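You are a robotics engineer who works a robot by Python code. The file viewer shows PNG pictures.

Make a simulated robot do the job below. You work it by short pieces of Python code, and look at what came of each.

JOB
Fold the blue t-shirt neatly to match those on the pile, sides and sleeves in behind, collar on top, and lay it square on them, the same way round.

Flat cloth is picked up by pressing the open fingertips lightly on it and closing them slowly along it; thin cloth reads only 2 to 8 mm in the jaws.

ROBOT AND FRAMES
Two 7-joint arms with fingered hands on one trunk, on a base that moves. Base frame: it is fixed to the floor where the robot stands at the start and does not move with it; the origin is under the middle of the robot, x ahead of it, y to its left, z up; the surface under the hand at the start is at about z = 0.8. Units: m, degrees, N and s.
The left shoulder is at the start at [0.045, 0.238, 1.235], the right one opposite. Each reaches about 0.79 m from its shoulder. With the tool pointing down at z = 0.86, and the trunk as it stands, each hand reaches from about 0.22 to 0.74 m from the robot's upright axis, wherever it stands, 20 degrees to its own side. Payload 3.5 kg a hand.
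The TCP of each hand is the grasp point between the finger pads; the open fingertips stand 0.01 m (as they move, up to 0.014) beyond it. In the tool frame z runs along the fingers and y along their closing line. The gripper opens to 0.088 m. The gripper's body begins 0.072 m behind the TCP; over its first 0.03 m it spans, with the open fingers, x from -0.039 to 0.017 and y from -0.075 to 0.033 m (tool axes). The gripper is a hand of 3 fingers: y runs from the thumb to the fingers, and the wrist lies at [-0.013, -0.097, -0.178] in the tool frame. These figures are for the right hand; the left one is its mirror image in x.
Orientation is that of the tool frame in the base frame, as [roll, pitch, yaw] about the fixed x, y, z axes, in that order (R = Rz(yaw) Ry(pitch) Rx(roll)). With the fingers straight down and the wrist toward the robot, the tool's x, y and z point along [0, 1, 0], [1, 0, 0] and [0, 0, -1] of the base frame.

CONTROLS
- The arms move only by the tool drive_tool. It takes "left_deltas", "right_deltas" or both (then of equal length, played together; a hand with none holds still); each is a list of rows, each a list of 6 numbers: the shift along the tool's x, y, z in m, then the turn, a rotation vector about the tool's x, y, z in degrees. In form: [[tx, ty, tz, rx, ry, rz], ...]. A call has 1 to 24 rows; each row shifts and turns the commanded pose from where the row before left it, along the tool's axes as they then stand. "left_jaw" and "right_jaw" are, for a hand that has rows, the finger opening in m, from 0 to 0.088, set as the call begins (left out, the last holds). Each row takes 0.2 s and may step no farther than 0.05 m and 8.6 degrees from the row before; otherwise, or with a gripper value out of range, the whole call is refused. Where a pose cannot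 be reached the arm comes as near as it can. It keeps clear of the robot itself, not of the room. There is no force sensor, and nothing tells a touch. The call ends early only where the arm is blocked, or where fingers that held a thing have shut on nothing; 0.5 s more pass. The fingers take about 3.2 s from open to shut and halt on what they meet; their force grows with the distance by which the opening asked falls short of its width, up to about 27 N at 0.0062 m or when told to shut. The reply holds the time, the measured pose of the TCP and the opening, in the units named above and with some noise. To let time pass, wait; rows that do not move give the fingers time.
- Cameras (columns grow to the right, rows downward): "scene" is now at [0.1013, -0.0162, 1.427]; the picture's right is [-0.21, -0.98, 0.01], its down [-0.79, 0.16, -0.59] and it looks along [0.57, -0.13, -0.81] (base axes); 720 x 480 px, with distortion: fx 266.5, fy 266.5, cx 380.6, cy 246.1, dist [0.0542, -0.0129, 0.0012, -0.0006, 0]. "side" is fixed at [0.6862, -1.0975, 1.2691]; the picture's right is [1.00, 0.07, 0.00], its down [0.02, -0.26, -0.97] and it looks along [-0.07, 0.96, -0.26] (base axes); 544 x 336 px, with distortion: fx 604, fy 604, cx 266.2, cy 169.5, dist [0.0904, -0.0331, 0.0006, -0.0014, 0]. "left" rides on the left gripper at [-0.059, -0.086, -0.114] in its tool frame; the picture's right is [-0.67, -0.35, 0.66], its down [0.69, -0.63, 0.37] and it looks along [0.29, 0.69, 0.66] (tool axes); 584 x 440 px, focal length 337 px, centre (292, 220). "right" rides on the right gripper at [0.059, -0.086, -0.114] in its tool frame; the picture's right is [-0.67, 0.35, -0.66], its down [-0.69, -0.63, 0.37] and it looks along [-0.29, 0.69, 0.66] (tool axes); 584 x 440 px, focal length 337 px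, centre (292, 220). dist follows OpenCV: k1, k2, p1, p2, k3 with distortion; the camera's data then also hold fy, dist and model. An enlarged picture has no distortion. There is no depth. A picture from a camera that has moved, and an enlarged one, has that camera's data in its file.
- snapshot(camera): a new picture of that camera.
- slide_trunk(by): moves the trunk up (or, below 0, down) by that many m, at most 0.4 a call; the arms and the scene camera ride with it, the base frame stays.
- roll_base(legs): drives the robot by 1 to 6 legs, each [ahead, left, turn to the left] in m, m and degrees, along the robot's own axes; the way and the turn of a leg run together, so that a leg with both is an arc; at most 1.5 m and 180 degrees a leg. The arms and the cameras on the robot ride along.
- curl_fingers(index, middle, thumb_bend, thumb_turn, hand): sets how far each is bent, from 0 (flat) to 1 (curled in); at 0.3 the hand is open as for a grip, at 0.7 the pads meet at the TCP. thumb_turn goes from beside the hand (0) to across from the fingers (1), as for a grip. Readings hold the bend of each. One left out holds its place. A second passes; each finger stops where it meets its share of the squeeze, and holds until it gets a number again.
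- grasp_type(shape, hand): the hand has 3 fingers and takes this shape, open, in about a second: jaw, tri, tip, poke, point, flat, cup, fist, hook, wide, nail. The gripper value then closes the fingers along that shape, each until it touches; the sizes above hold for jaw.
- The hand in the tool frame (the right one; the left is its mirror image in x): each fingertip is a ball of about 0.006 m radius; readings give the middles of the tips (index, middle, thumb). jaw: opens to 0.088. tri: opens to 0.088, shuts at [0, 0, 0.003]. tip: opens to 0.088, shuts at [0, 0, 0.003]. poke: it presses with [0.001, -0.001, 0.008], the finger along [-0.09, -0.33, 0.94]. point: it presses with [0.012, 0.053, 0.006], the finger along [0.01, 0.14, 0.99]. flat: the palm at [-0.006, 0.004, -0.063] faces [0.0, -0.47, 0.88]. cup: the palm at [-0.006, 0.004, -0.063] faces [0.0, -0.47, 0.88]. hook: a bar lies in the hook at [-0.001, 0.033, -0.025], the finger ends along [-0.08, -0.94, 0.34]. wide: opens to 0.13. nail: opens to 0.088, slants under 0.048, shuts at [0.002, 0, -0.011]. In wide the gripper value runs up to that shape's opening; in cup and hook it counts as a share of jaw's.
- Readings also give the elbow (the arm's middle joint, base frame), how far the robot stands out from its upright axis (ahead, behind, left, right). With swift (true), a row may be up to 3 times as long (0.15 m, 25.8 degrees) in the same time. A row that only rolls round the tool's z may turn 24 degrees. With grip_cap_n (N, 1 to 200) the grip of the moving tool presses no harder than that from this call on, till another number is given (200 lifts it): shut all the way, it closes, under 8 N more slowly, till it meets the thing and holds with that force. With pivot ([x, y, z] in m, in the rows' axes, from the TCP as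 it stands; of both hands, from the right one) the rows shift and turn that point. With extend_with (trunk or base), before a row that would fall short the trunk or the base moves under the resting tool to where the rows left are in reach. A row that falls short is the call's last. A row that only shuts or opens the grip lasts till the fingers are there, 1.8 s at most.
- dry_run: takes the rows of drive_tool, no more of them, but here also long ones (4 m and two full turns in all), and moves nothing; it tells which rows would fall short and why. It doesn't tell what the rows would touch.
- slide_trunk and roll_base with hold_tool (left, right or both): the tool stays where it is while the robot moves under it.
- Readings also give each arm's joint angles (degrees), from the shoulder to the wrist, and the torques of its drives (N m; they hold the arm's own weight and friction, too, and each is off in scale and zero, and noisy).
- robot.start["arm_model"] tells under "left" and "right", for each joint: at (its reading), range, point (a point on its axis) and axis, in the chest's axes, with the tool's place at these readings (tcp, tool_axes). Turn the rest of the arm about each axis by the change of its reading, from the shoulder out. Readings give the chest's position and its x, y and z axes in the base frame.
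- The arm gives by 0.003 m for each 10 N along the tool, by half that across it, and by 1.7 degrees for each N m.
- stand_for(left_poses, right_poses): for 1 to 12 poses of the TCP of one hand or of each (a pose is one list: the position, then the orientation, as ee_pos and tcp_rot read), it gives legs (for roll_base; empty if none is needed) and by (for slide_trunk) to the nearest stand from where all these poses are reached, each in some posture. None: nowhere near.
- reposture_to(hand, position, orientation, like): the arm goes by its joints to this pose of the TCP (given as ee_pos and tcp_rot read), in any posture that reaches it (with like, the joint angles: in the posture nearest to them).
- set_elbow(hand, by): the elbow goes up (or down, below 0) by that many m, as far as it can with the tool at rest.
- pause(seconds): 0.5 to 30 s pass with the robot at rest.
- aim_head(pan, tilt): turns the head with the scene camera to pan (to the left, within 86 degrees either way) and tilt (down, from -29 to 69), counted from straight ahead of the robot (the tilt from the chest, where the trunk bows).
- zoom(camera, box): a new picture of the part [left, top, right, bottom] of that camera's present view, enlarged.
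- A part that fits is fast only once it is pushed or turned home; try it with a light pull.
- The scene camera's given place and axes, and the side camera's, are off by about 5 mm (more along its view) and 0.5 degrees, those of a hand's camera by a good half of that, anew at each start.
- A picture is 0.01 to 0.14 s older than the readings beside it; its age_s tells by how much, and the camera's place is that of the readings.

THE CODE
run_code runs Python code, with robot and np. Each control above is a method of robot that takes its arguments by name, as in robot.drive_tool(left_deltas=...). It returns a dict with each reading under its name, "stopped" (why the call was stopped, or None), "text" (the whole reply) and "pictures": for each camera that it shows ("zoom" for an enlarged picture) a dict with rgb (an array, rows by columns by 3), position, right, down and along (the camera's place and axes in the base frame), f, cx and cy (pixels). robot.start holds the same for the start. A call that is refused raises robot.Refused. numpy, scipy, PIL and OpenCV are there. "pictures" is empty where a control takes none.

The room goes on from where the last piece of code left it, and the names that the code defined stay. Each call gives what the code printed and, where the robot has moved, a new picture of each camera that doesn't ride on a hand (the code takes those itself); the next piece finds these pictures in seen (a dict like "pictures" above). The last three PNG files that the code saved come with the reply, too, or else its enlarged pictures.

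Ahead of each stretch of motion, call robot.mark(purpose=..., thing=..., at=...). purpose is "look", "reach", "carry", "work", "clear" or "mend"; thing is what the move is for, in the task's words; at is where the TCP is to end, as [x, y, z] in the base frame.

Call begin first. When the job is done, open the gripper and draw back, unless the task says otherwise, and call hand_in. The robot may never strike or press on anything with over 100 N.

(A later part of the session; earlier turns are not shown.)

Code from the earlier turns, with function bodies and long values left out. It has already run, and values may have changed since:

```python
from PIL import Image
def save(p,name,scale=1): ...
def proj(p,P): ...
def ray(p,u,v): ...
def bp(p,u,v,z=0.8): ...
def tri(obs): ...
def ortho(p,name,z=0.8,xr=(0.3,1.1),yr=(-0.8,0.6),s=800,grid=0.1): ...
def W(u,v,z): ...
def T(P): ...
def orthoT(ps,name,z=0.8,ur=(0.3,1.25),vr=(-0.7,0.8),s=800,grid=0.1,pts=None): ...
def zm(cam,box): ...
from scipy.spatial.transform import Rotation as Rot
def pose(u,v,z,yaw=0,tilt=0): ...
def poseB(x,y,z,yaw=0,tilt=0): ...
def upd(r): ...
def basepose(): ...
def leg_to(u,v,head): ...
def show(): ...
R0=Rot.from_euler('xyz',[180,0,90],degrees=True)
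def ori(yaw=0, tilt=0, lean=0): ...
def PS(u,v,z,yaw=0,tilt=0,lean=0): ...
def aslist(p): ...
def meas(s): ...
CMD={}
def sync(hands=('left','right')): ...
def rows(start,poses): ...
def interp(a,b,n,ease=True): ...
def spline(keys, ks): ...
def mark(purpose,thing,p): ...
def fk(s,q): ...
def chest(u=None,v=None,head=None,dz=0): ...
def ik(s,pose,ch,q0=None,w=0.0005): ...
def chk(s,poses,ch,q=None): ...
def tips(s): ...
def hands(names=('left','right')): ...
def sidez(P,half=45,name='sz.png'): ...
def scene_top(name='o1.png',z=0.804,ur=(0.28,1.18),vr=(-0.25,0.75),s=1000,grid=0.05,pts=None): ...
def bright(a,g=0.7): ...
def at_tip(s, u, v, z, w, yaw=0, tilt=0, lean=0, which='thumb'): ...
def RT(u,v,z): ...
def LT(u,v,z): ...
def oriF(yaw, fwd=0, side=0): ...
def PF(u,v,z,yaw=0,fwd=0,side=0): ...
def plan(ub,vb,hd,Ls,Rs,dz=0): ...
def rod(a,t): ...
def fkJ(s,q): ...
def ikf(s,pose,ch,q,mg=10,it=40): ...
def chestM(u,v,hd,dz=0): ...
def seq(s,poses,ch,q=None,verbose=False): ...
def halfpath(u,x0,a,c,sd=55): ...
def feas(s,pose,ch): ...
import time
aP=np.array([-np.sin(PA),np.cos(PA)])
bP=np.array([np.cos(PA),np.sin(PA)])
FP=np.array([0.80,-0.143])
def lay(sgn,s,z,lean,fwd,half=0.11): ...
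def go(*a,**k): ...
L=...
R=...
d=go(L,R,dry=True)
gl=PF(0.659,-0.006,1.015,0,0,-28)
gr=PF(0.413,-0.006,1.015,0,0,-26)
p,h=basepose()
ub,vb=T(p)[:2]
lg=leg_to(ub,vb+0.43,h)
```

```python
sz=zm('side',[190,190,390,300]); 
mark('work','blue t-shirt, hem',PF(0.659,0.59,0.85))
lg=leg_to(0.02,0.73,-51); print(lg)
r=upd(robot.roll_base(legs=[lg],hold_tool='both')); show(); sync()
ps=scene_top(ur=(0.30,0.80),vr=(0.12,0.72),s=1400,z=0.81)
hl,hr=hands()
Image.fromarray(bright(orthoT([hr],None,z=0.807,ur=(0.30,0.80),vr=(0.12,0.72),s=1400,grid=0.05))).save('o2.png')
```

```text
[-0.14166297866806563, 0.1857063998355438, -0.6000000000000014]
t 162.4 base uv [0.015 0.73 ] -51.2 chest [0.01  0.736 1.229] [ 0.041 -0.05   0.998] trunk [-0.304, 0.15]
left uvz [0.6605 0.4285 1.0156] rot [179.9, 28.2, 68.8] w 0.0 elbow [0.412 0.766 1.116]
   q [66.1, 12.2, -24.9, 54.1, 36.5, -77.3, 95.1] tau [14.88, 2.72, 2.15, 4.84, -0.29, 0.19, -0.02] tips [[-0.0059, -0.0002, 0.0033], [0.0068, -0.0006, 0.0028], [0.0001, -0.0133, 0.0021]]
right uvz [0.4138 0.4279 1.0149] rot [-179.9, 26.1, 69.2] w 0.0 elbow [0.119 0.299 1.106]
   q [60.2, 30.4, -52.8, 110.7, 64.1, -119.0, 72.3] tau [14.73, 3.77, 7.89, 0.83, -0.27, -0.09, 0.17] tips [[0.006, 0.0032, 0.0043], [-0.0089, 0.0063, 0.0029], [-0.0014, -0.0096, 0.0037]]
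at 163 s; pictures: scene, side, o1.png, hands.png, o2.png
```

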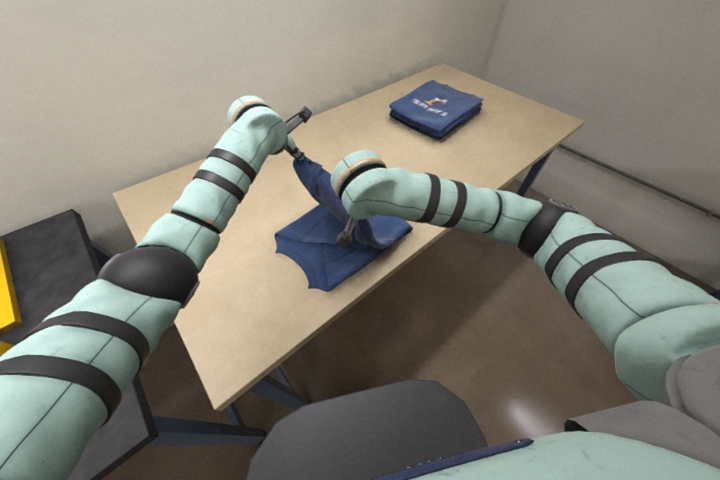

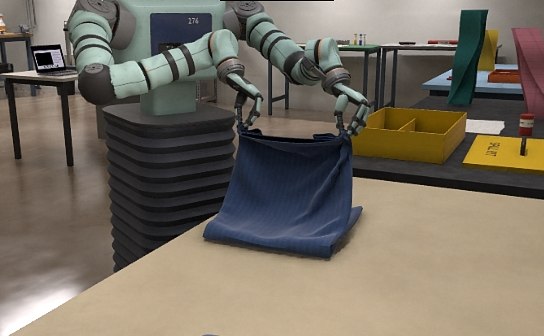

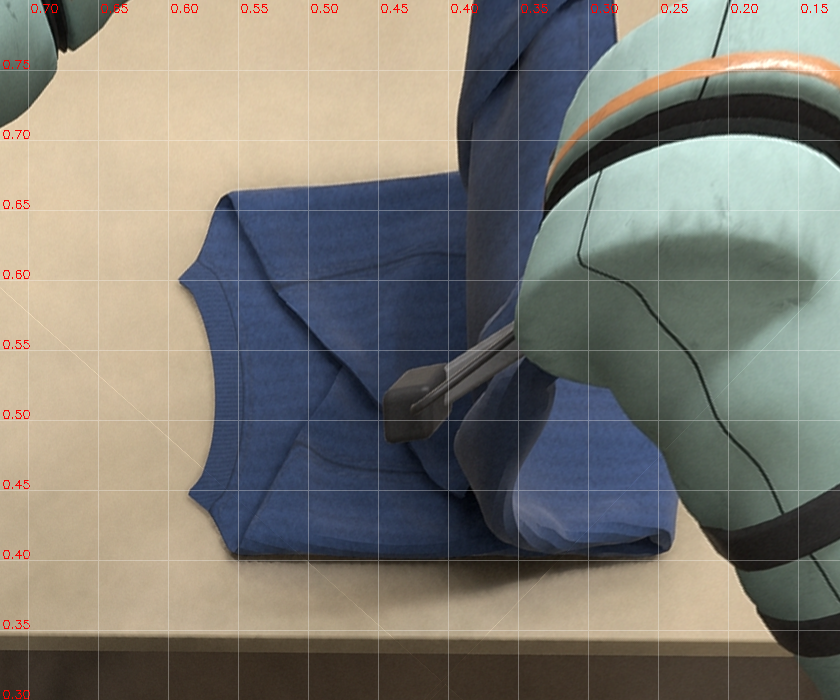

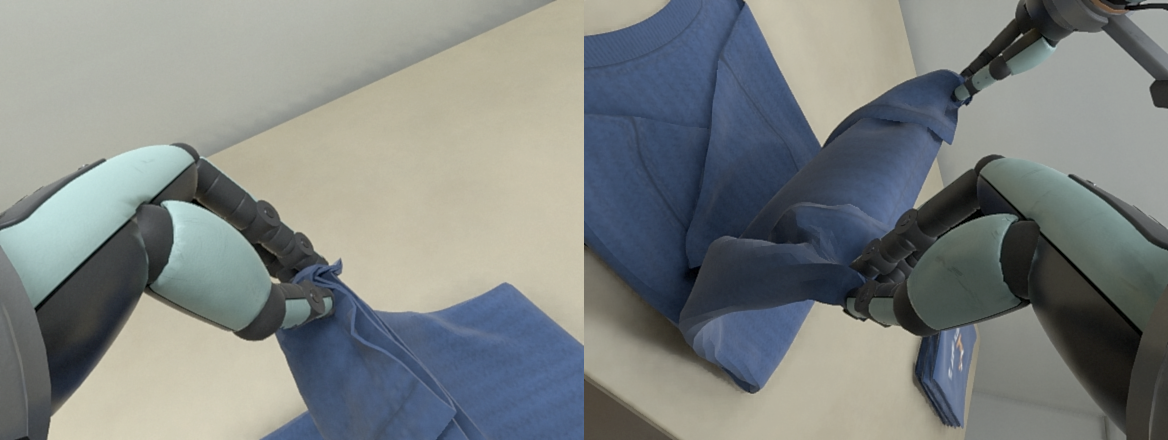

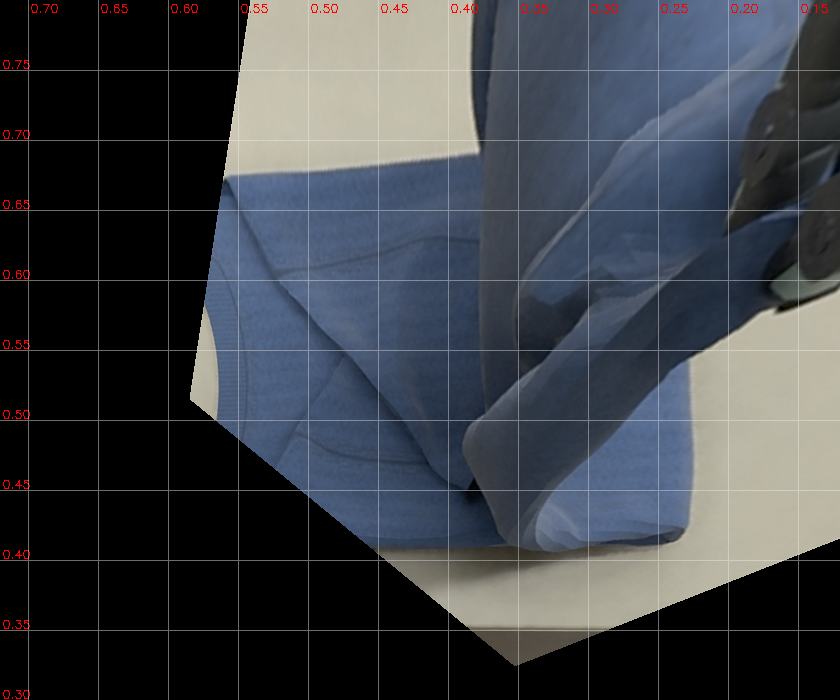

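```python
L=spline([CMD['left'],PF(0.658,0.497,0.950,0,0,-42),PF(0.656,0.552,0.885,0,0,-54),PF(0.655,0.572,0.848,0,0,-58)],[0,6,12,16])
R=spline([CMD['right'],PF(0.412,0.497,0.950,0,0,-40),PF(0.410,0.552,0.885,0,0,-50),PF(0.409,0.572,0.848,0,0,-54)],[0,6,12,16])
d=go(L,R,dry=True)
if 'every row is in reach' in d['text']:
    r=go(L,R); show()
    ps=scene_top(ur=(0.30,0.80),vr=(0.12,0.72),s=1400,z=0.82)
    hl,hr=hands()
    sidez(W(0.53,0.42,0.85),half=100)
```

```text
left_deltas 16 max step [0.017 2.427]
right_deltas 16 max step [0.017 2.595]
every row is in reach
left fingertips at the last pose, as now bent (base frame): [[0.815, 0.295, 0.851], [0.817, 0.302, 0.84], [0.803, 0.304, 0.847]]
right fingertips at the last pose, as now bent (base frame): [[0.591, 0.387, 0.841], [0.591, 0.378, 0.853], [0.578, 0.388, 0.847]]
left err mm [-0.2  1.5 -0.1] deg 0.1 w 0.0
right err mm [ 0.8  0.7 -0.2] deg 0.23 w 0.0
t 166.7 base uv [0.015 0.73 ] -51.2 chest [0.009 0.737 1.229] [ 0.041 -0.049  0.998] trunk [-0.304, 0.15]
left uvz [0.6548 0.5735 0.8479] rot [-180.0, 58.0, 69.1] w 0.0 elbow [0.361 0.933 0.995]
   q [29.8, 26.7, -25.8, 67.5, 36.5, -20.3, 78.6] tau [10.37, 3.73, 2.54, 4.5, -0.06, 0.4, -0.03] tips [[-0.0059, -0.0002, 0.0033], [0.0068, -0.0006, 0.0028], [0.0, -0.0138, 0.003]]
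right uvz [0.4098 0.5727 0.8478] rot [-179.8, 54.2, 69.2] w 0.0 elbow [0.164 0.473 1.039]
   q [56.2, -4.9, -86.6, 73.0, 37.8, -127.0, 88.4] tau [12.09, -3.51, 5.92, 1.12, -0.34, -0.21, 0.14] tips [[0.006, 0.0032, 0.0043], [-0.0089, 0.0063, 0.0029], [-0.0014, -0.0096, 0.0037]]
at 167 s; pictures: scene, side, o1.png, hands.png, sz.png
```

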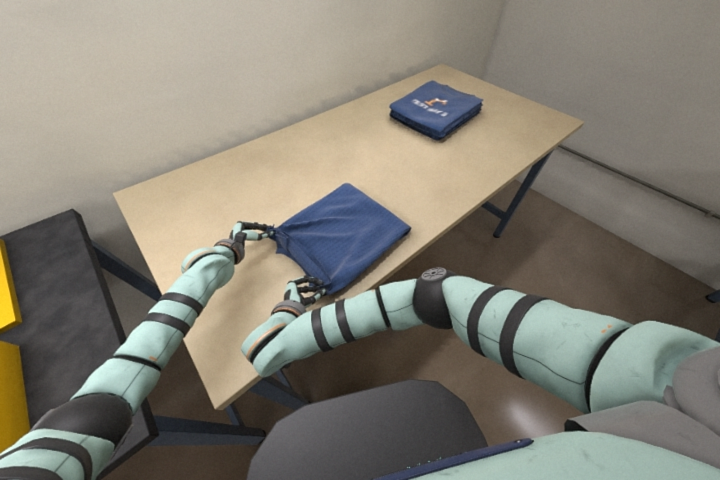

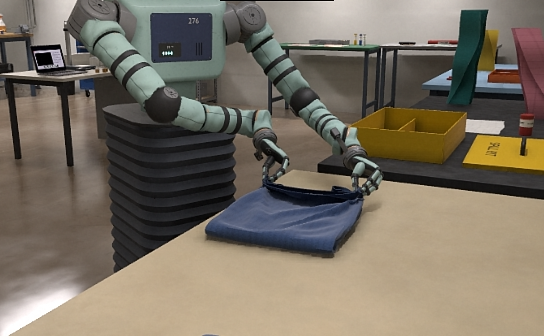

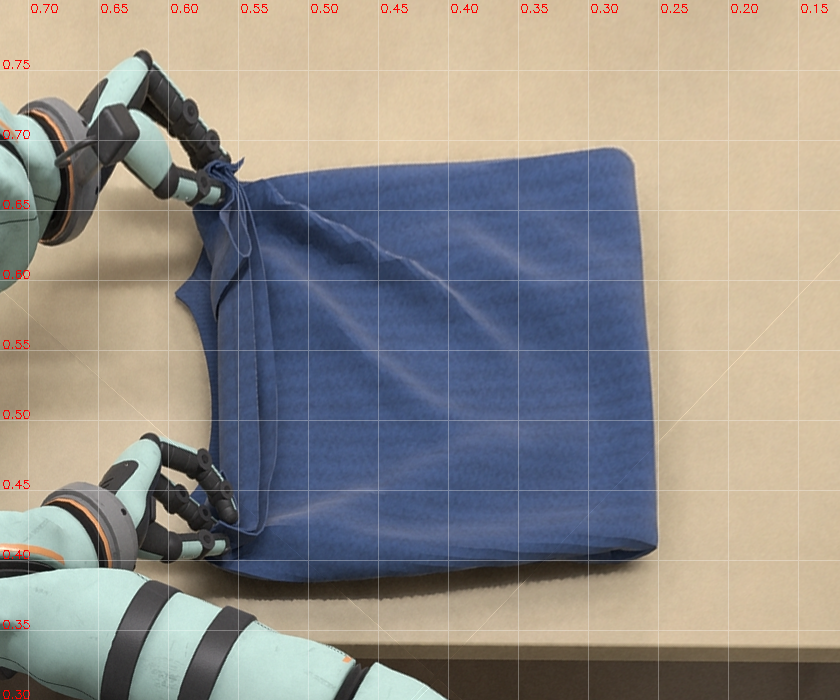

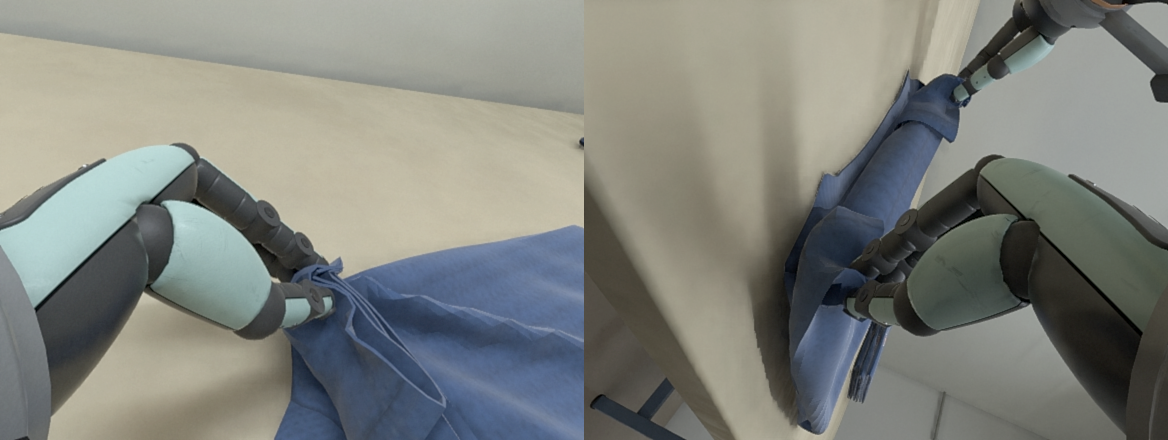

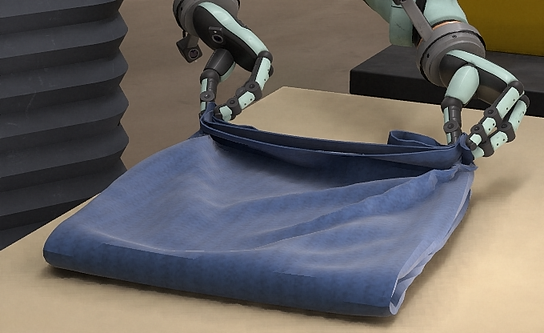

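```python
gl=PF(0.657,0.585,0.828,0,0,-64); gr=PF(0.409,0.583,0.830,0,0,-58)
L1=interp(CMD['left'],gl,5); R1=interp(CMD['right'],gr,5)
L=spline([gl,PF(0.657,0.587,0.828,0,0,-64),PF(0.657,0.595,0.829,0,0,-62),PF(0.655,0.622,0.840,0,0,-46),PF(0.64,0.625,0.885,0,0,-18)],[0,3,5,9,14])
R=spline([gr,PF(0.409,0.585,0.830,0,0,-58),PF(0.409,0.592,0.831,0,0,-56),PF(0.412,0.618,0.842,0,0,-40),PF(0.425,0.62,0.885,0,0,-14)],[0,3,5,9,14])
d=go(L1+L,R1+R,dry=True)
if 'every row is in reach' in d['text']:
    r=go(L1,R1)
    mark('clear','blue t-shirt, hem',L[-1])
    r=go(L,R,lj=0.045,rj=0.045); show()
    ps=scene_top(ur=(0.30,0.80),vr=(0.12,0.72),s=1400,z=0.82)
    hl,hr=hands()
    sidez(W(0.53,0.42,0.85),half=100)
```

```text
left_deltas 19 max step [0.013 6.323]
right_deltas 19 max step [0.012 5.739]
every row is in reach
left fingertips at the last pose, as now bent (base frame): [[0.819, 0.349, 0.884], [0.823, 0.361, 0.88], [0.808, 0.36, 0.882]]
right fingertips at the last pose, as now bent (base frame): [[0.625, 0.43, 0.879], [0.622, 0.416, 0.884], [0.61, 0.429, 0.882]]
left err mm [0.4 1.3 0.3] deg 0.27 w 0.0
right err mm [ 0.7  0.3 -0.6] deg 0.15 w 0.0
left err mm [-0.6  1.  -0.1] deg 0.26 w 0.0446
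right err mm [ 1.2  0.9 -0.1] deg 0.26 w 0.0437
t 172.5 base uv [0.015 0.73 ] -51.2 chest [0.01  0.737 1.228] [ 0.041 -0.05   0.998] trunk [-0.304, 0.15]
left uvz [0.6394 0.626  0.8849] rot [-179.8, 18.1, 69.2] w 0.0446 elbow [0.39  0.937 1.022]
   q [35.4, 31.8, -27.3, 86.9, 39.7, -82.2, 94.6] tau [11.25, 4.16, 3.35, 4.08, -0.19, 0.22, -0.08] tips [[-0.0059, 0.0277, 0.0029], [0.0096, 0.0292, 0.0028], [0.0002, -0.0284, 0.0025]]
right uvz [0.4262 0.6209 0.8849] rot [179.9, 14.1, 69.2] w 0.0437 elbow [0.176 0.407 1.078]
   q [63.4, 7.5, -76.7, 91.4, 50.8, -101.6, 92.1] tau [13.06, 0.44, 7.56, 1.17, -0.32, -0.02, 0.18] tips [[0.0044, 0.0285, 0.0026], [-0.0086, 0.0288, 0.0027], [-0.0006, -0.0284, 0.003]]
at 172 s; pictures: scene, side, o1.png, hands.png, sz.png
```

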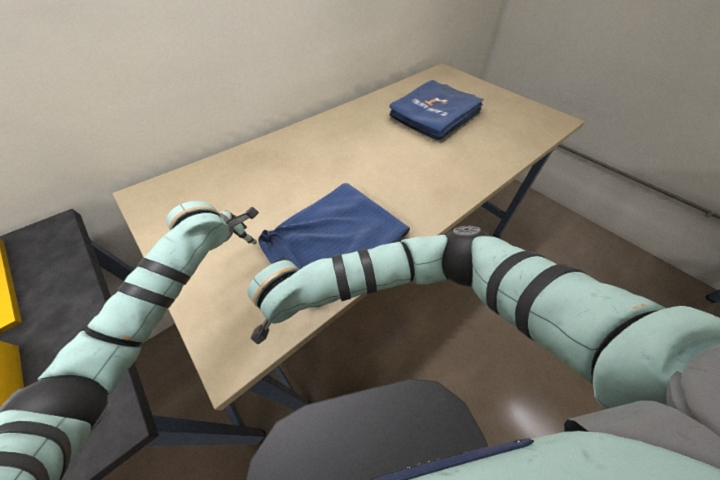

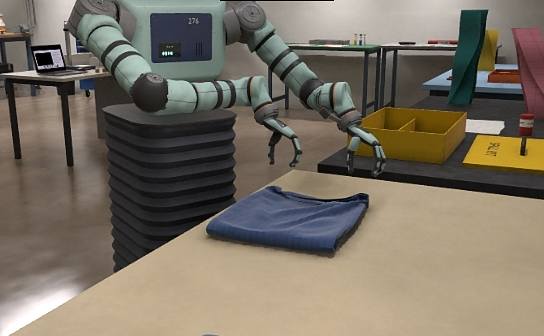

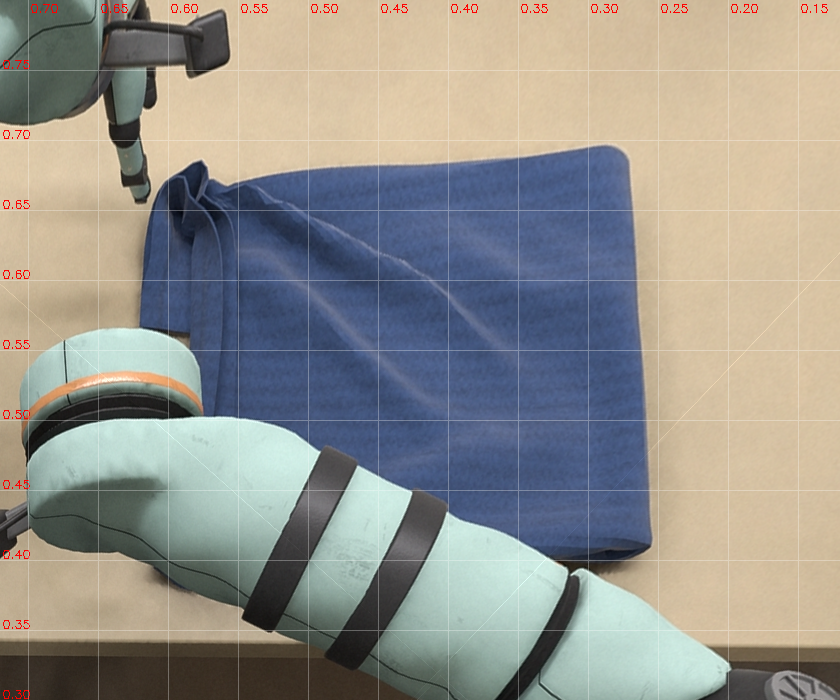

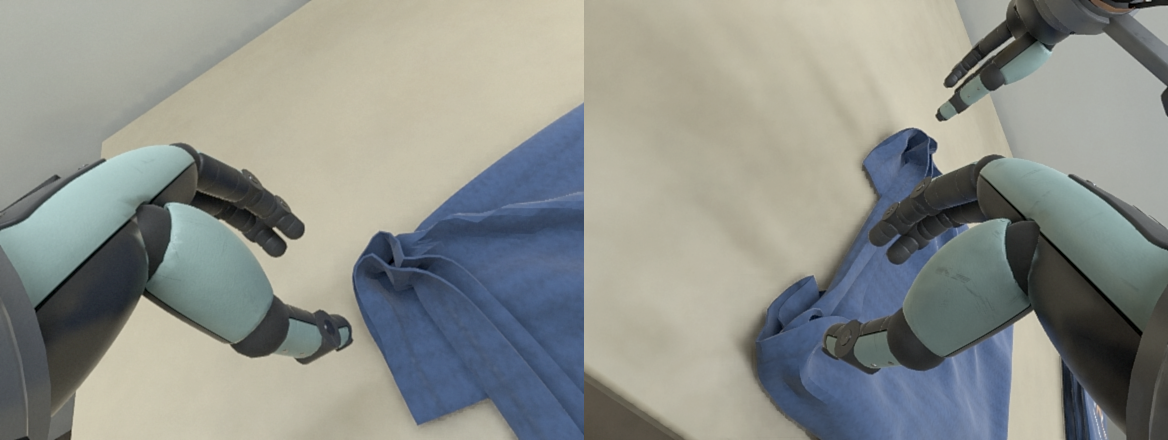

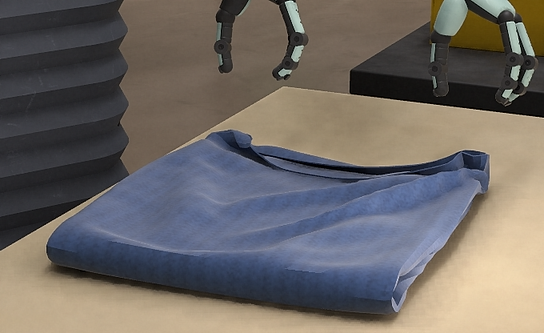

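```python
pr=PF(0.455,0.475,0.8165,0,0); a0=PF(0.612,0.50,0.829,0,0); a1=PF(0.615,0.575,0.822,0,0); a2=PF(0.620,0.64,0.818,0,0)
L=spline([CMD['left'],PF(0.616,0.52,0.87,0,0),PF(0.612,0.495,0.845,0,0),a0],[0,6,9,11])+spline([a0,a1,a2],[0,7,13])
R=spline([CMD['right'],PF(0.452,0.49,0.87,0,0),PF(0.455,0.475,0.84,0,0),pr],[0,6,8,11]); R=R+[pr]*13
d=go(L,R,dry=True)
if 'every row is in reach' in d['text']:
    mark('mend','blue t-shirt, curled hem',a2)
    r=go(L,R,lj=0.075,rj=0.075); show()
    ps=scene_top(ur=(0.30,0.80),vr=(0.12,0.72),s=1400,z=0.82)
    hl,hr=hands()
    sidez(W(0.53,0.42,0.85),half=100)
```

```text
left_deltas 24 max step [0.023 4.806]
right_deltas 24 max step [0.031 3.873]
every row is in reach
left fingertips at the last pose, as now bent (base frame): [[0.833, 0.362, 0.815], [0.839, 0.375, 0.815], [0.781, 0.387, 0.815]]
right fingertips at the last pose, as now bent (base frame): [[0.624, 0.275, 0.813], [0.62, 0.262, 0.813], [0.569, 0.291, 0.813]]
left err mm [-0.5  0.3  0.2] deg 0.28 w 0.0763
right err mm [ 0.9 -0.3  0. ] deg 0.3 w 0.0732
t 177.8 base uv [0.015 0.73 ] -51.2 chest [0.009 0.736 1.229] [ 0.04  -0.05   0.998] trunk [-0.304, 0.15]
left uvz [0.6195 0.6403 0.8182] rot [179.8, 0.0, 69.2] w 0.0763 elbow [0.384 0.907 1.016]
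   q [37.9, 27.0, -36.6, 77.3, 33.7, -91.0, 97.0] tau [10.92, 2.63, 3.3, 4.16, -0.27, 0.03, -0.01] tips [[-0.005, 0.043, 0.0051], [0.009, 0.0428, 0.0035], [-0.0009, -0.0441, 0.0037]]
right uvz [0.4559 0.4747 0.8165] rot [180.0, 0.3, 69.0] w 0.0732 elbow [0.119 0.323 1.076]
   q [57.3, 25.8, -73.6, 80.5, 47.2, -57.3, 64.5] tau [14.09, 2.31, 6.38, 0.71, 0.12, 0.21, 0.17] tips [[0.0048, 0.0432, 0.003], [-0.0093, 0.0433, 0.0031], [-0.0001, -0.0437, 0.0023]]
at 178 s; pictures: scene, side, o1.png, hands.png, sz.png
```

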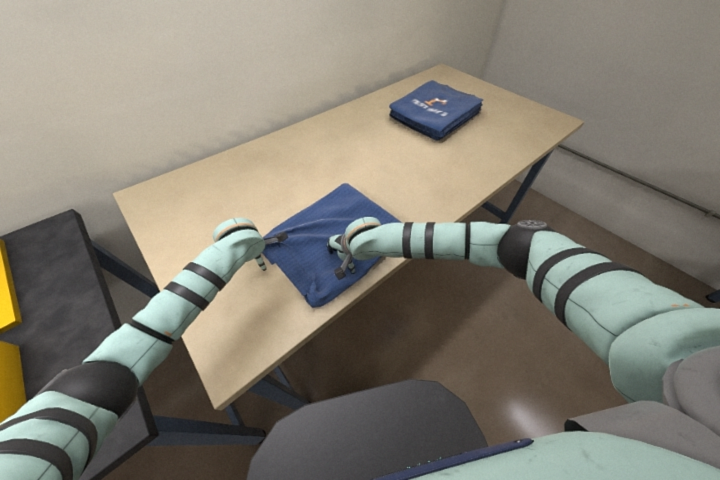

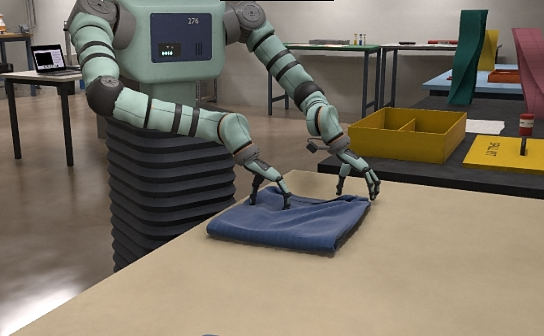

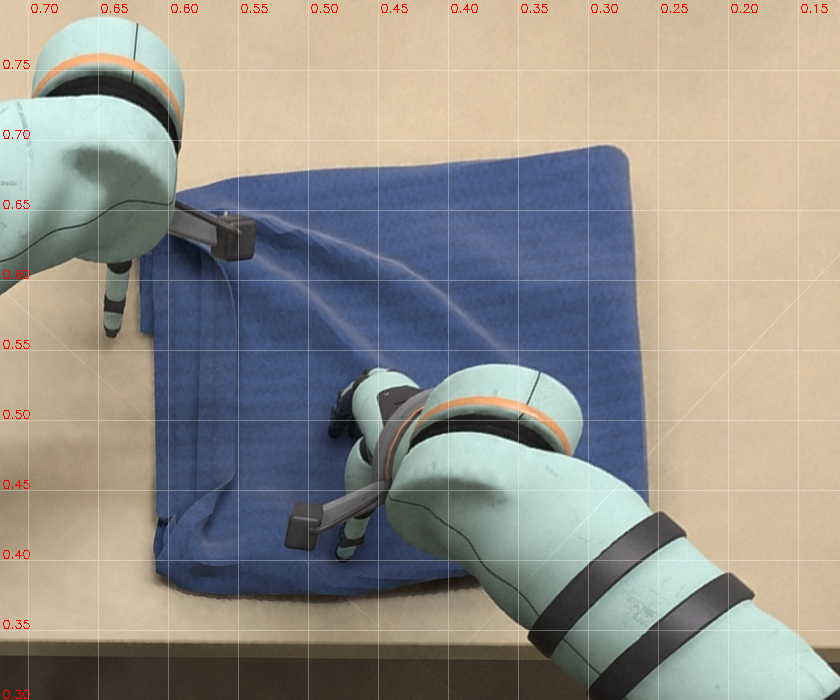

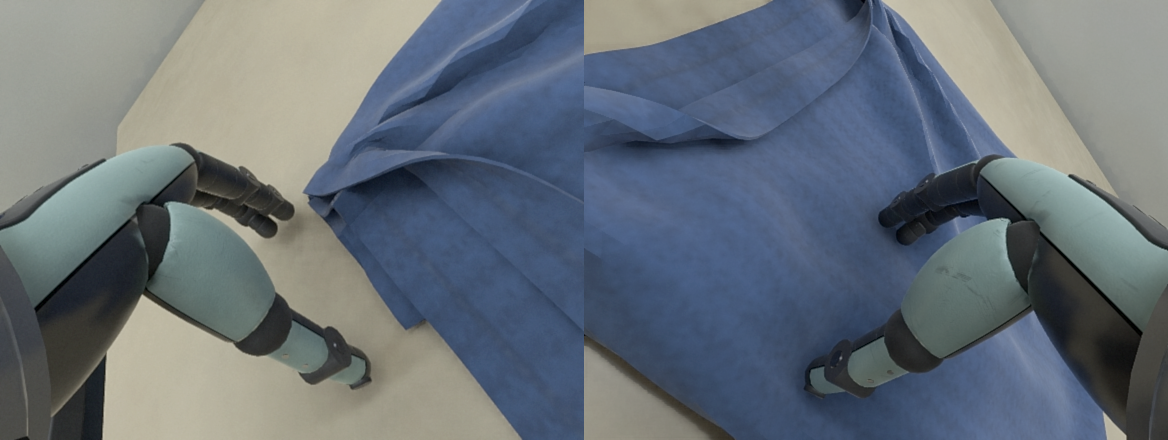

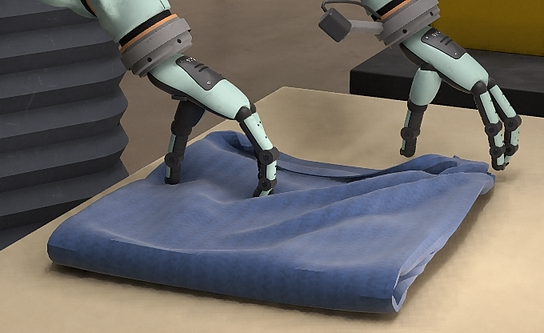

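```python
pr=PF(0.47,0.37,0.8150,0,0); a0=PF(0.535,0.520,0.8185,0,0); a1=PF(0.535,0.575,0.8155,0,0); a2=PF(0.535,0.63,0.8135,0,0)
R=spline([CMD['right'],PF(0.456,0.47,0.845,0,0),PF(0.469,0.375,0.845,0,0),pr],[0,3,7,10])+[pr]*2
L=spline([CMD['left'],PF(0.615,0.635,0.848,0,0),PF(0.54,0.53,0.852,0,0),PF(0.535,0.519,0.832,0,0),a0],[0,3,8,10,12])
L2=spline([a0,a1,a2],[0,6,12])
d=go(L+L2,R+[pr]*12,dry=True)
if 'every row is in reach' in d['text']:
    mark('mend','blue t-shirt, curled hem',a2)
    r=go(L+L2,R+[pr]*12); show()
    ps=scene_top(ur=(0.30,0.80),vr=(0.12,0.72),s=1400,z=0.82)
    hl,hr=hands()
    sidez(W(0.53,0.42,0.85),half=100)
```

```text
left_deltas 24 max step [0.035 0.   ]
right_deltas 24 max step [0.032 0.   ]
every row is in reach
left fingertips at the last pose, as now bent (base frame): [[0.764, 0.378, 0.81], [0.769, 0.391, 0.81], [0.684, 0.414, 0.81]]
right fingertips at the last pose, as now bent (base frame): [[0.615, 0.167, 0.812], [0.61, 0.153, 0.812], [0.532, 0.193, 0.813]]
left err mm [-0.3  1.2 -0.1] deg 0.3 w 0.0763
right err mm [1.7 0.4 2.1] deg 0.24 w 0.0676
t 183.7 base uv [0.015 0.73 ] -51.2 chest [0.009 0.736 1.228] [ 0.04  -0.05   0.998] trunk [-0.304, 0.15]
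left uvz [0.5347 0.6312 0.8134] rot [179.8, -0.1, 69.2] w 0.0763 elbow [0.347 0.917 0.984]
   q [29.6, 23.5, -38.8, 92.2, 31.5, -104.8, 107.6] tau [9.04, 1.27, 2.73, 4.6, -0.36, -0.01, -0.06] tips [[-0.005, 0.043, 0.0051], [0.009, 0.0428, 0.0035], [-0.0009, -0.0441, 0.0037]]
right uvz [0.4717 0.3704 0.8171] rot [179.9, 0.2, 68.9] w 0.0676 elbow [0.109 0.298 1.096]
   q [59.4, 31.7, -72.2, 68.7, 60.3, -43.9, 41.8] tau [12.49, 5.24, 4.01, -0.19, 0.27, -0.15, 0.11] tips [[0.0048, 0.0419, 0.0028], [-0.0085, 0.0406, 0.0029], [-0.0001, -0.0369, 0.0028]]
at 184 s; pictures: scene, side, o1.png, hands.png, sz.png
```

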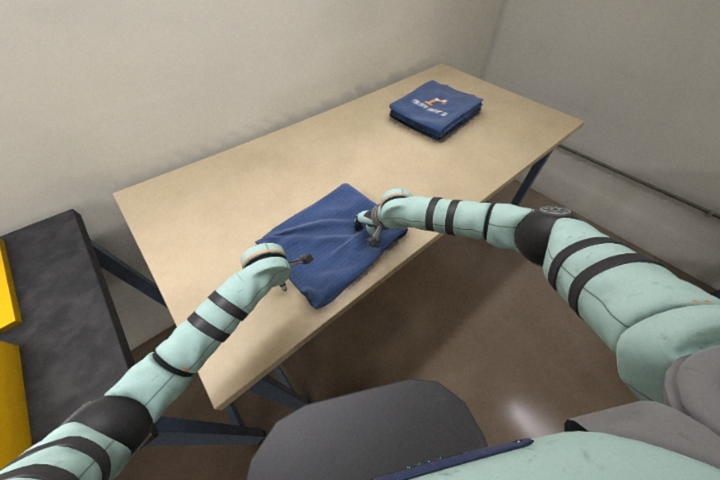

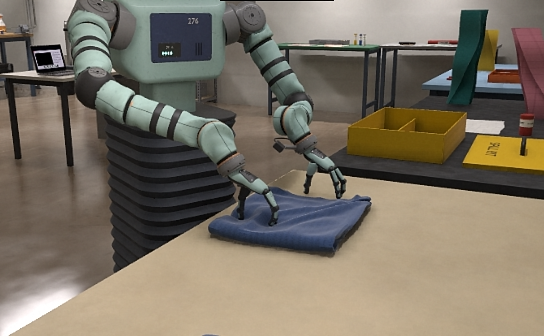

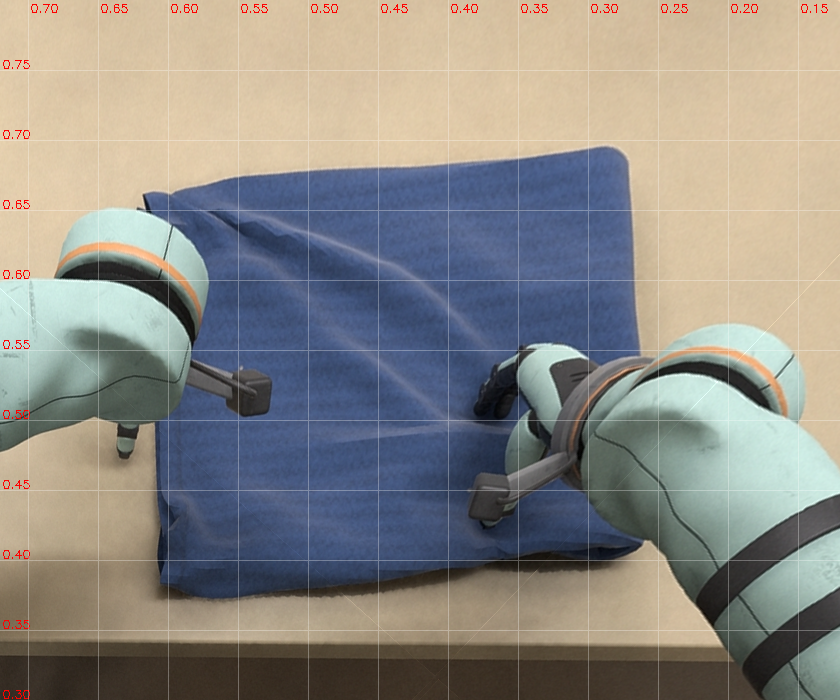

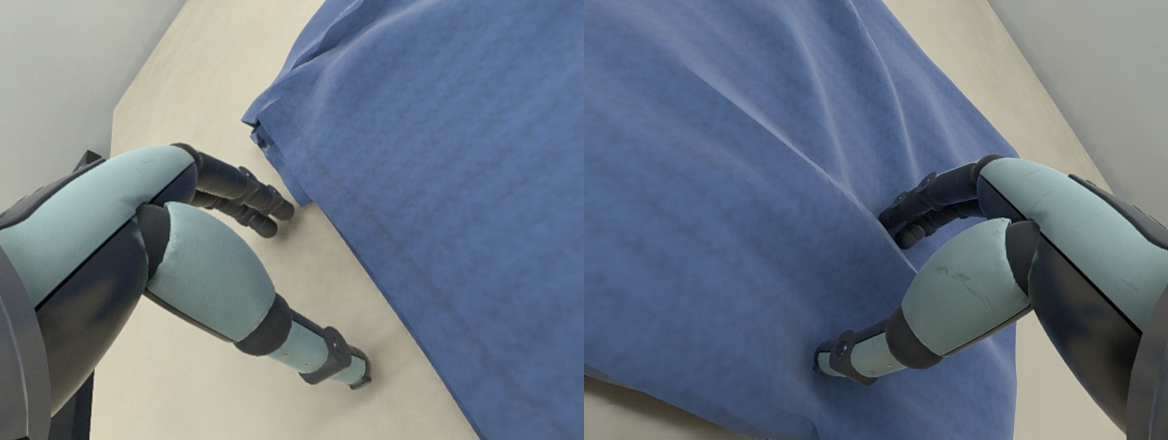

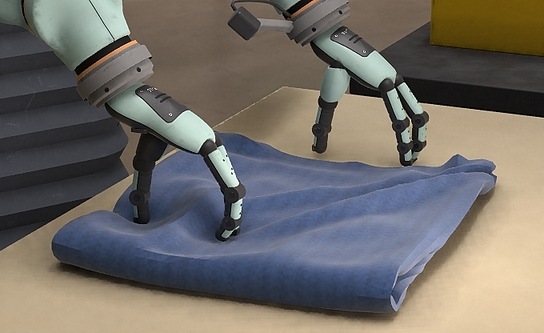

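```python
def lay2(sgn,s,z,yaw,tl,fwd=0,tw=0,half=0.097):
    # yaw: hand yaw in pile frame; tl: fingers swung toward the collar end (-v); fwd: fingers away from robot; tw: extra turn about vertical
    p=FP+sgn*half*bP-s*aP
    R=Rot.from_euler('z',-21+5.8+tw,degrees=True)*Rot.from_euler('y',-fwd,degrees=True)*Rot.from_euler('x',-tl,degrees=True)*Rot.from_euler('z',yaw,degrees=True)*R0
    return (W(p[0],p[1],z),R)
def feas(s,pose,ch,ret=False):
    for q0 in ([35,50,-40,105,55,-80,70.],[70,20,-70,100,100,-130,110.],[10,60,-20,110,90,-50,0.],[60,40,-40,70,120,-90,-50.],[50,10,-50,70,0,-110,150.]):
        q,e,el=ikf(s,pose,ch,np.array(q0),mg=6,it=30)
        if e<1e-3: return q if ret else True
    return None if ret else False
def rng(l): return (float(min(l)),float(max(l)),len(l)) if l else None
vb2=np.round(np.arange(-0.6,0.41,0.05),2)
for hd in (-36,-51,-66):
    print('heading',hd)
    for nm,s,sg,opts in (('L y-90','left',1,lambda tl:[(-90,tl,0,0)]),('L y-90 fwd25/tw20','left',1,lambda tl:[(-90,tl,25,0),(-90,tl,15,20)]),('R y+90','right',-1,lambda tl:[(90,tl,0,0),(90,tl,20,0)]),('R y-90','right',-1,lambda tl:[(-90,tl,0,0),(-90,tl,20,0)])):
        out=[]
        for ss,z,tl in ((0.34,1.16,10),(0.17,1.03,35),(0,0.87,55)):
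            out.append(rng([vb for vb in vb2 if any(feas(s,lay2(sg,ss,z,*o),chestM(0.10,vb,hd,-0.2)) for o in opts(tl))]))
        print('  ',nm,out)
```

```text
heading -36
   L y-90 [None, None, None]
   L y-90 fwd25/tw20 [None, (-0.5, -0.15, 8), (-0.35, 0.05, 9)]
   R y+90 [None, (-0.25, 0.15, 9), (-0.1, 0.4, 11)]
   R y-90 [(-0.25, 0.0, 6), (-0.1, 0.4, 11), (0.05, 0.4, 8)]
heading -51
   L y-90 [None, None, (-0.15, 0.0, 4)]
   L y-90 fwd25/tw20 [None, (-0.55, 0.0, 12), (-0.35, 0.2, 12)]
   R y+90 [None, None, (0.0, 0.4, 9)]
   R y-90 [None, (0.0, 0.25, 6), (0.3, 0.35, 2)]
heading -66
   L y-90 [None, (-0.35, -0.05, 7), (-0.2, 0.2, 9)]
   L y-90 fwd25/tw20 [(-0.55, -0.35, 5), (-0.55, 0.1, 14), (-0.35, 0.3, 14)]
   R y+90 [None, None, None]
   R y-90 [None, None, None]
at 184 s; pictures: none, as the robot has not moved
```

```python
def oriG(yaw,lean,tl,rot=0):
    return Rot.from_euler('z',-21+rot,degrees=True)*Rot.from_euler('x',-tl,degrees=True)*Rot.from_euler('y',-lean,degrees=True)*Rot.from_euler('z',yaw,degrees=True)*R0
def lay3(sgn,s,z,tl,lean,half=0.085):
    p=FP+sgn*half*bP-s*aP
    return (W(p[0],p[1],z),oriG(-90*sgn,lean,tl,5.8))
def ubmax(hd,dz):
    a=np.radians(-21-hd); k=0.04*(-dz/0.2); vs=[(0.168,0.09),(0.155,0.124),(0.125,0.15)]
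    return 0.347-0.015-max((x+k)*np.cos(a)+y*abs(np.sin(a)) for x,y in vs)
t0=time.time()
for lean in (35,):
 for dz in (-0.1,-0.2):
  for hd in (-29,-36,-44):
    ub=ubmax(hd,dz); print('lean',lean,'dz',dz,'heading',hd,'ub',round(ub,3))
    for s,sg,tls in (('left',1,(25,40,50)),('right',-1,(5,30,55))):
        out=[rng([vb for vb in vb2 if feas(s,lay3(sg,ss,z,tl,lean),chestM(ub,vb,hd,dz))]) for (ss,z),tl in zip(((0.33,1.15),(0.17,1.03),(0,0.87)),tls)]
        print('   ',s,out)
print(time.time()-t0)
```

```text
lean 35 dz -0.1 heading -29 ub 0.133
    left [(-0.6, -0.4, 5), (-0.55, -0.15, 9), (-0.3, -0.1, 5)]
    right [(-0.6, -0.05, 12), (-0.45, 0.25, 15), (-0.2, 0.4, 13)]
lean 35 dz -0.1 heading -36 ub 0.127
    left [(-0.6, -0.35, 6), (-0.6, -0.1, 11), (-0.35, 0.0, 8)]
    right [(-0.5, -0.15, 8), (-0.4, 0.2, 13), (-0.15, 0.4, 12)]
lean 35 dz -0.1 heading -44 ub 0.122
    left [(-0.6, -0.25, 8), (-0.6, -0.05, 12), (-0.35, 0.05, 9)]
    right [(-0.4, -0.25, 4), (-0.3, 0.15, 10), (-0.1, 0.4, 11)]
lean 35 dz -0.2 heading -29 ub 0.113
    left [(-0.6, -0.5, 3), (-0.6, -0.1, 11), (-0.45, 0.05, 11)]
    right [(-0.55, -0.1, 10), (-0.4, 0.25, 14), (-0.25, 0.4, 14)]
lean 35 dz -0.2 heading -36 ub 0.108
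    left [(-0.6, -0.4, 5), (-0.6, -0.05, 12), (-0.45, 0.1, 12)]
    right [(-0.45, -0.2, 6), (-0.35, 0.2, 12), (-0.2, 0.4, 13)]
lean 35 dz -0.2 heading -44 ub 0.104
    left [(-0.6, -0.3, 7), (-0.6, 0.0, 13), (-0.45, 0.2, 14)]
    right [None, (-0.25, 0.1, 8), (-0.15, 0.4, 12)]
17.03461456298828
at 184 s; pictures: none, as the robot has not moved
```

```python
mark('reach','blue t-shirt, folded end',PF(0.63,0.29,0.82))
L=spline([CMD['left'],PF(0.537,0.63,0.845,-3,0),PF(0.575,0.585,0.90,-50,12)],[0,3,11])
R=spline([CMD['right'],PF(0.47,0.37,0.85,3,0),PF(0.45,0.41,0.90,45,12)],[0,3,11])
d=go(L,R,dry=True)
if 'every row is in reach' in d['text']:
    r=go(L,R)
    lg=leg_to(0.03,0.36,-36); print(lg)
    r=upd(robot.roll_base(legs=[lg])); show(); sync()
    ps=scene_top(ur=(0.30,0.80),vr=(0.12,0.72),s=1400,z=0.82)
    sidez(W(0.53,0.42,0.85),half=100)
```

```text
left_deltas 11 max step [0.013 9.385]
right_deltas 11 max step [0.013 8.39 ]
every row is in reach
left fingertips at the last pose, as now bent (base frame): [[0.756, 0.299, 0.901], [0.769, 0.304, 0.903], [0.733, 0.383, 0.891]]
right fingertips at the last pose, as now bent (base frame): [[0.605, 0.244, 0.902], [0.608, 0.23, 0.904], [0.536, 0.206, 0.891]]
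left_deltas 11 max step [0.013 9.385]
Traceback (most recent call last):
  File "code72", line 7, in <module>
    r=go(L,R)
  File "code60", line 4, in go
    r=_go(*a,**k)
  File "code9", line 43, in go
    r=upd(robot.drive_tool(**a,**kw))
          ~~~~~~~~~~~~~~~~^^^^^^^^^^
Refused: row 11 steps farther than a row can; nothing moved
at 184 s; pictures: scene, side
```

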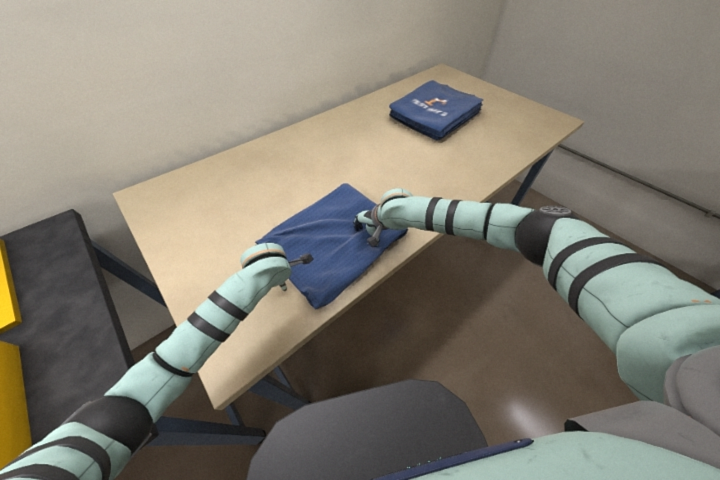

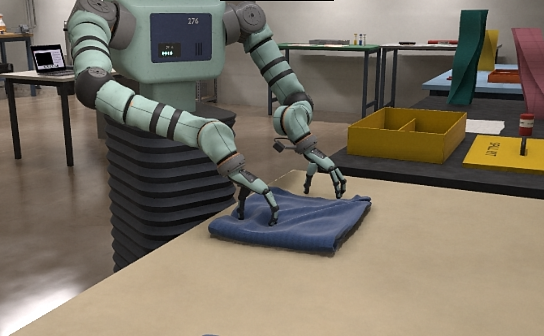

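```python
L=spline([CMD['left'],PF(0.537,0.63,0.845,-3,0),PF(0.575,0.585,0.90,-50,12)],[0,3,13])
R=spline([CMD['right'],PF(0.47,0.37,0.85,3,0),PF(0.45,0.41,0.90,45,12)],[0,3,13])
r=go(L,R)
lg=leg_to(0.03,0.36,-36); print(lg)
r=upd(robot.roll_base(legs=[lg])); show(); sync()
ps=scene_top(ur=(0.30,0.80),vr=(0.12,0.72),s=1400,z=0.82)
sidez(W(0.53,0.42,0.85),half=100)
```

```text
left err mm [0.  1.4 0.1] deg 0.28 w 0.0763
right err mm [ 0.3 -0.1 -0.3] deg 0.24 w 0.0725
[0.15639889991854683, -0.33712666201994435, 15.200000000000003]
t 189.3 base uv [0.033 0.363] -36.3 chest [0.021 0.366 1.229] [ 0.052 -0.036  0.998] trunk [-0.304, 0.15]
left uvz [0.6064 0.3689 0.9003] rot [172.3, -9.0, 35.0] w 0.0763 elbow [0.364 0.679 1.063]
   q [42.8, 40.9, -47.2, 97.7, 43.0, -72.2, 57.0] tau [11.41, 3.05, 4.23, 3.15, -0.18, 0.27, -0.04] tips [[-0.005, 0.043, 0.0051], [0.009, 0.0428, 0.0035], [-0.0009, -0.0441, 0.0037]]
right uvz [0.5324 0.166  0.9003] rot [171.7, 8.5, 128.4] w 0.0725 elbow [ 0.217 -0.076  1.13 ]
   q [61.4, 42.1, -68.5, 82.1, 100.5, -40.6, -27.5] tau [15.58, 6.01, 8.72, 0.11, 0.28, 0.24, 0.14] tips [[0.0051, 0.044, 0.0037], [-0.0091, 0.0433, 0.0027], [-0.0005, -0.0441, 0.0018]]
at 189 s; pictures: scene, side, o1.png, sz.png
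```

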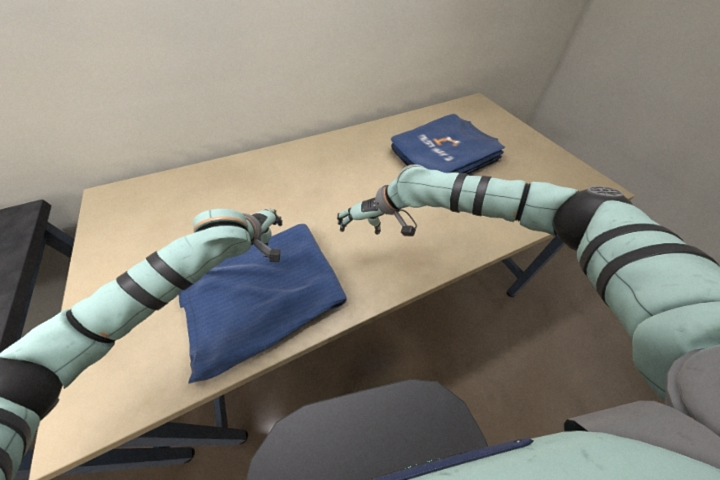

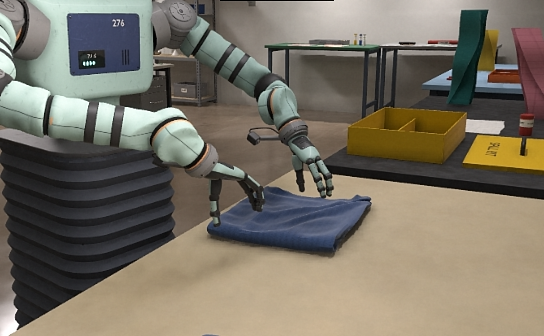

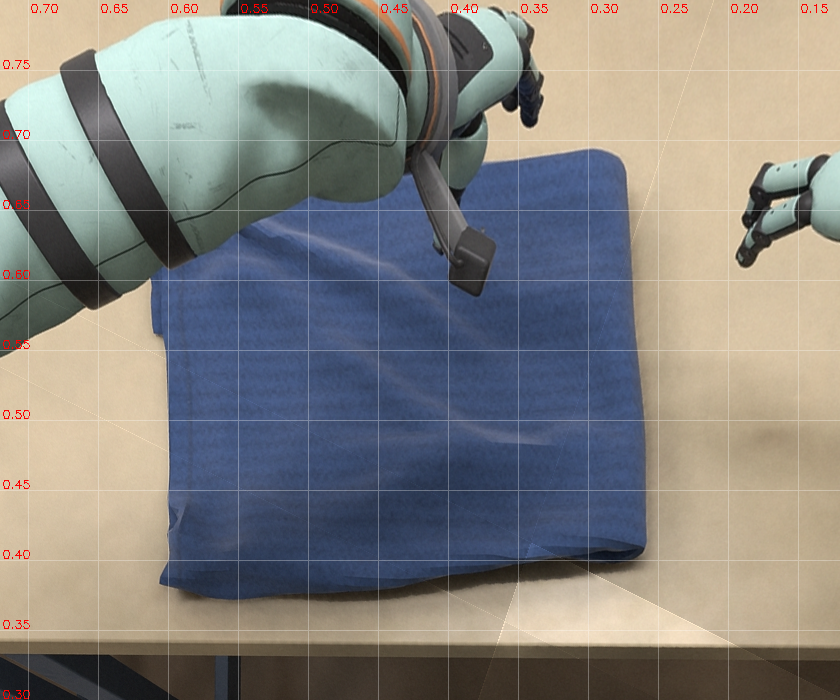

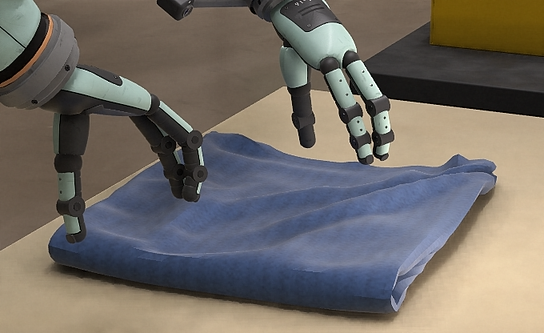

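```python
def PG(u,v,z,yaw,lean,tl=0,rot=3): return (W(u,v,z),oriG(yaw,lean,tl,rot))
gl=PG(0.629,0.294,0.856,-90,28); gr=PG(0.459,0.283,0.856,90,28)
L=interp(CMD['left'],gl,12); R=interp(CMD['right'],gr,12)
d=go(L,R,dry=True)
if 'every row is in reach' in d['text']:
    r=go(L,R,lj=0.053,rj=0.049); show()
    hl,hr=hands()
    a=orthoT([hl],None,z=0.817,ur=(0.53,0.73),vr=(0.20,0.40),s=2500,grid=0.02,pts=[T(t)[:2] for t in tips('left')])
    b=orthoT([hr],None,z=0.817,ur=(0.36,0.56),vr=(0.20,0.40),s=2500,grid=0.02,pts=[T(t)[:2] for t in tips('right')])
    n=min(len(a),len(b)); Image.fromarray(bright(np.hstack([a[:n],b[:n]]))).save('o1.png')
    print(np.round([T(t) for t in tips('left')+tips('right')],4))
    sidez(W(0.55,0.28,0.86),half=100)
```

```text
left_deltas 12 max step [0.009 5.615]
right_deltas 12 max step [0.015 3.861]
every row is in reach
left fingertips at the last pose, as now bent (base frame): [[0.676, 0.007, 0.85], [0.688, 0.004, 0.856], [0.707, 0.089, 0.853]]
right fingertips at the last pose, as now bent (base frame): [[0.541, 0.141, 0.851], [0.553, 0.136, 0.857], [0.519, 0.056, 0.854]]
left err mm [-0.1 -1.6 -0.6] deg 0.32 w 0.0539
right err mm [ 0.4 -0.9 -0.7] deg 0.33 w 0.0493
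t 192.7 base uv [0.033 0.363] -36.3 chest [0.022 0.364 1.229] [ 0.052 -0.038  0.998] trunk [-0.304, 0.15]
left uvz [0.6289 0.2924 0.8554] rot [-179.9, -28.3, -18.0] w 0.0539 elbow [0.408 0.62  1.11 ]
   q [60.0, 36.6, -71.3, 74.4, 63.2, -34.7, -12.9] tau [12.63, 3.14, 4.69, 2.28, -0.09, 0.32, 0.01] tips [[-0.0055, 0.0312, 0.0035], [0.0093, 0.0327, 0.0046], [0.0, -0.0324, 0.0033]]
right uvz [0.4594 0.2821 0.8553] rot [179.7, 27.9, 161.7] w 0.0493 elbow [ 0.223 -0.042  1.091]
   q [57.6, 33.6, -75.8, 95.0, 74.4, -38.5, -36.2] tau [14.41, 4.52, 7.93, 0.95, 0.15, 0.29, 0.16] tips [[0.0049, 0.0313, 0.0032], [-0.0091, 0.0304, 0.0027], [0.0003, -0.0314, 0.0031]]
[[0.6274 0.2611 0.8497]
 [0.641  0.2603 0.8557]
 [0.6287 0.3248 0.8525]
 [0.455  0.3132 0.8503]
 [0.4672 0.3129 0.8573]
 [0.4622 0.2508 0.8523]]
at 193 s; pictures: scene, side, hands.png, o1.png, sz.png
```

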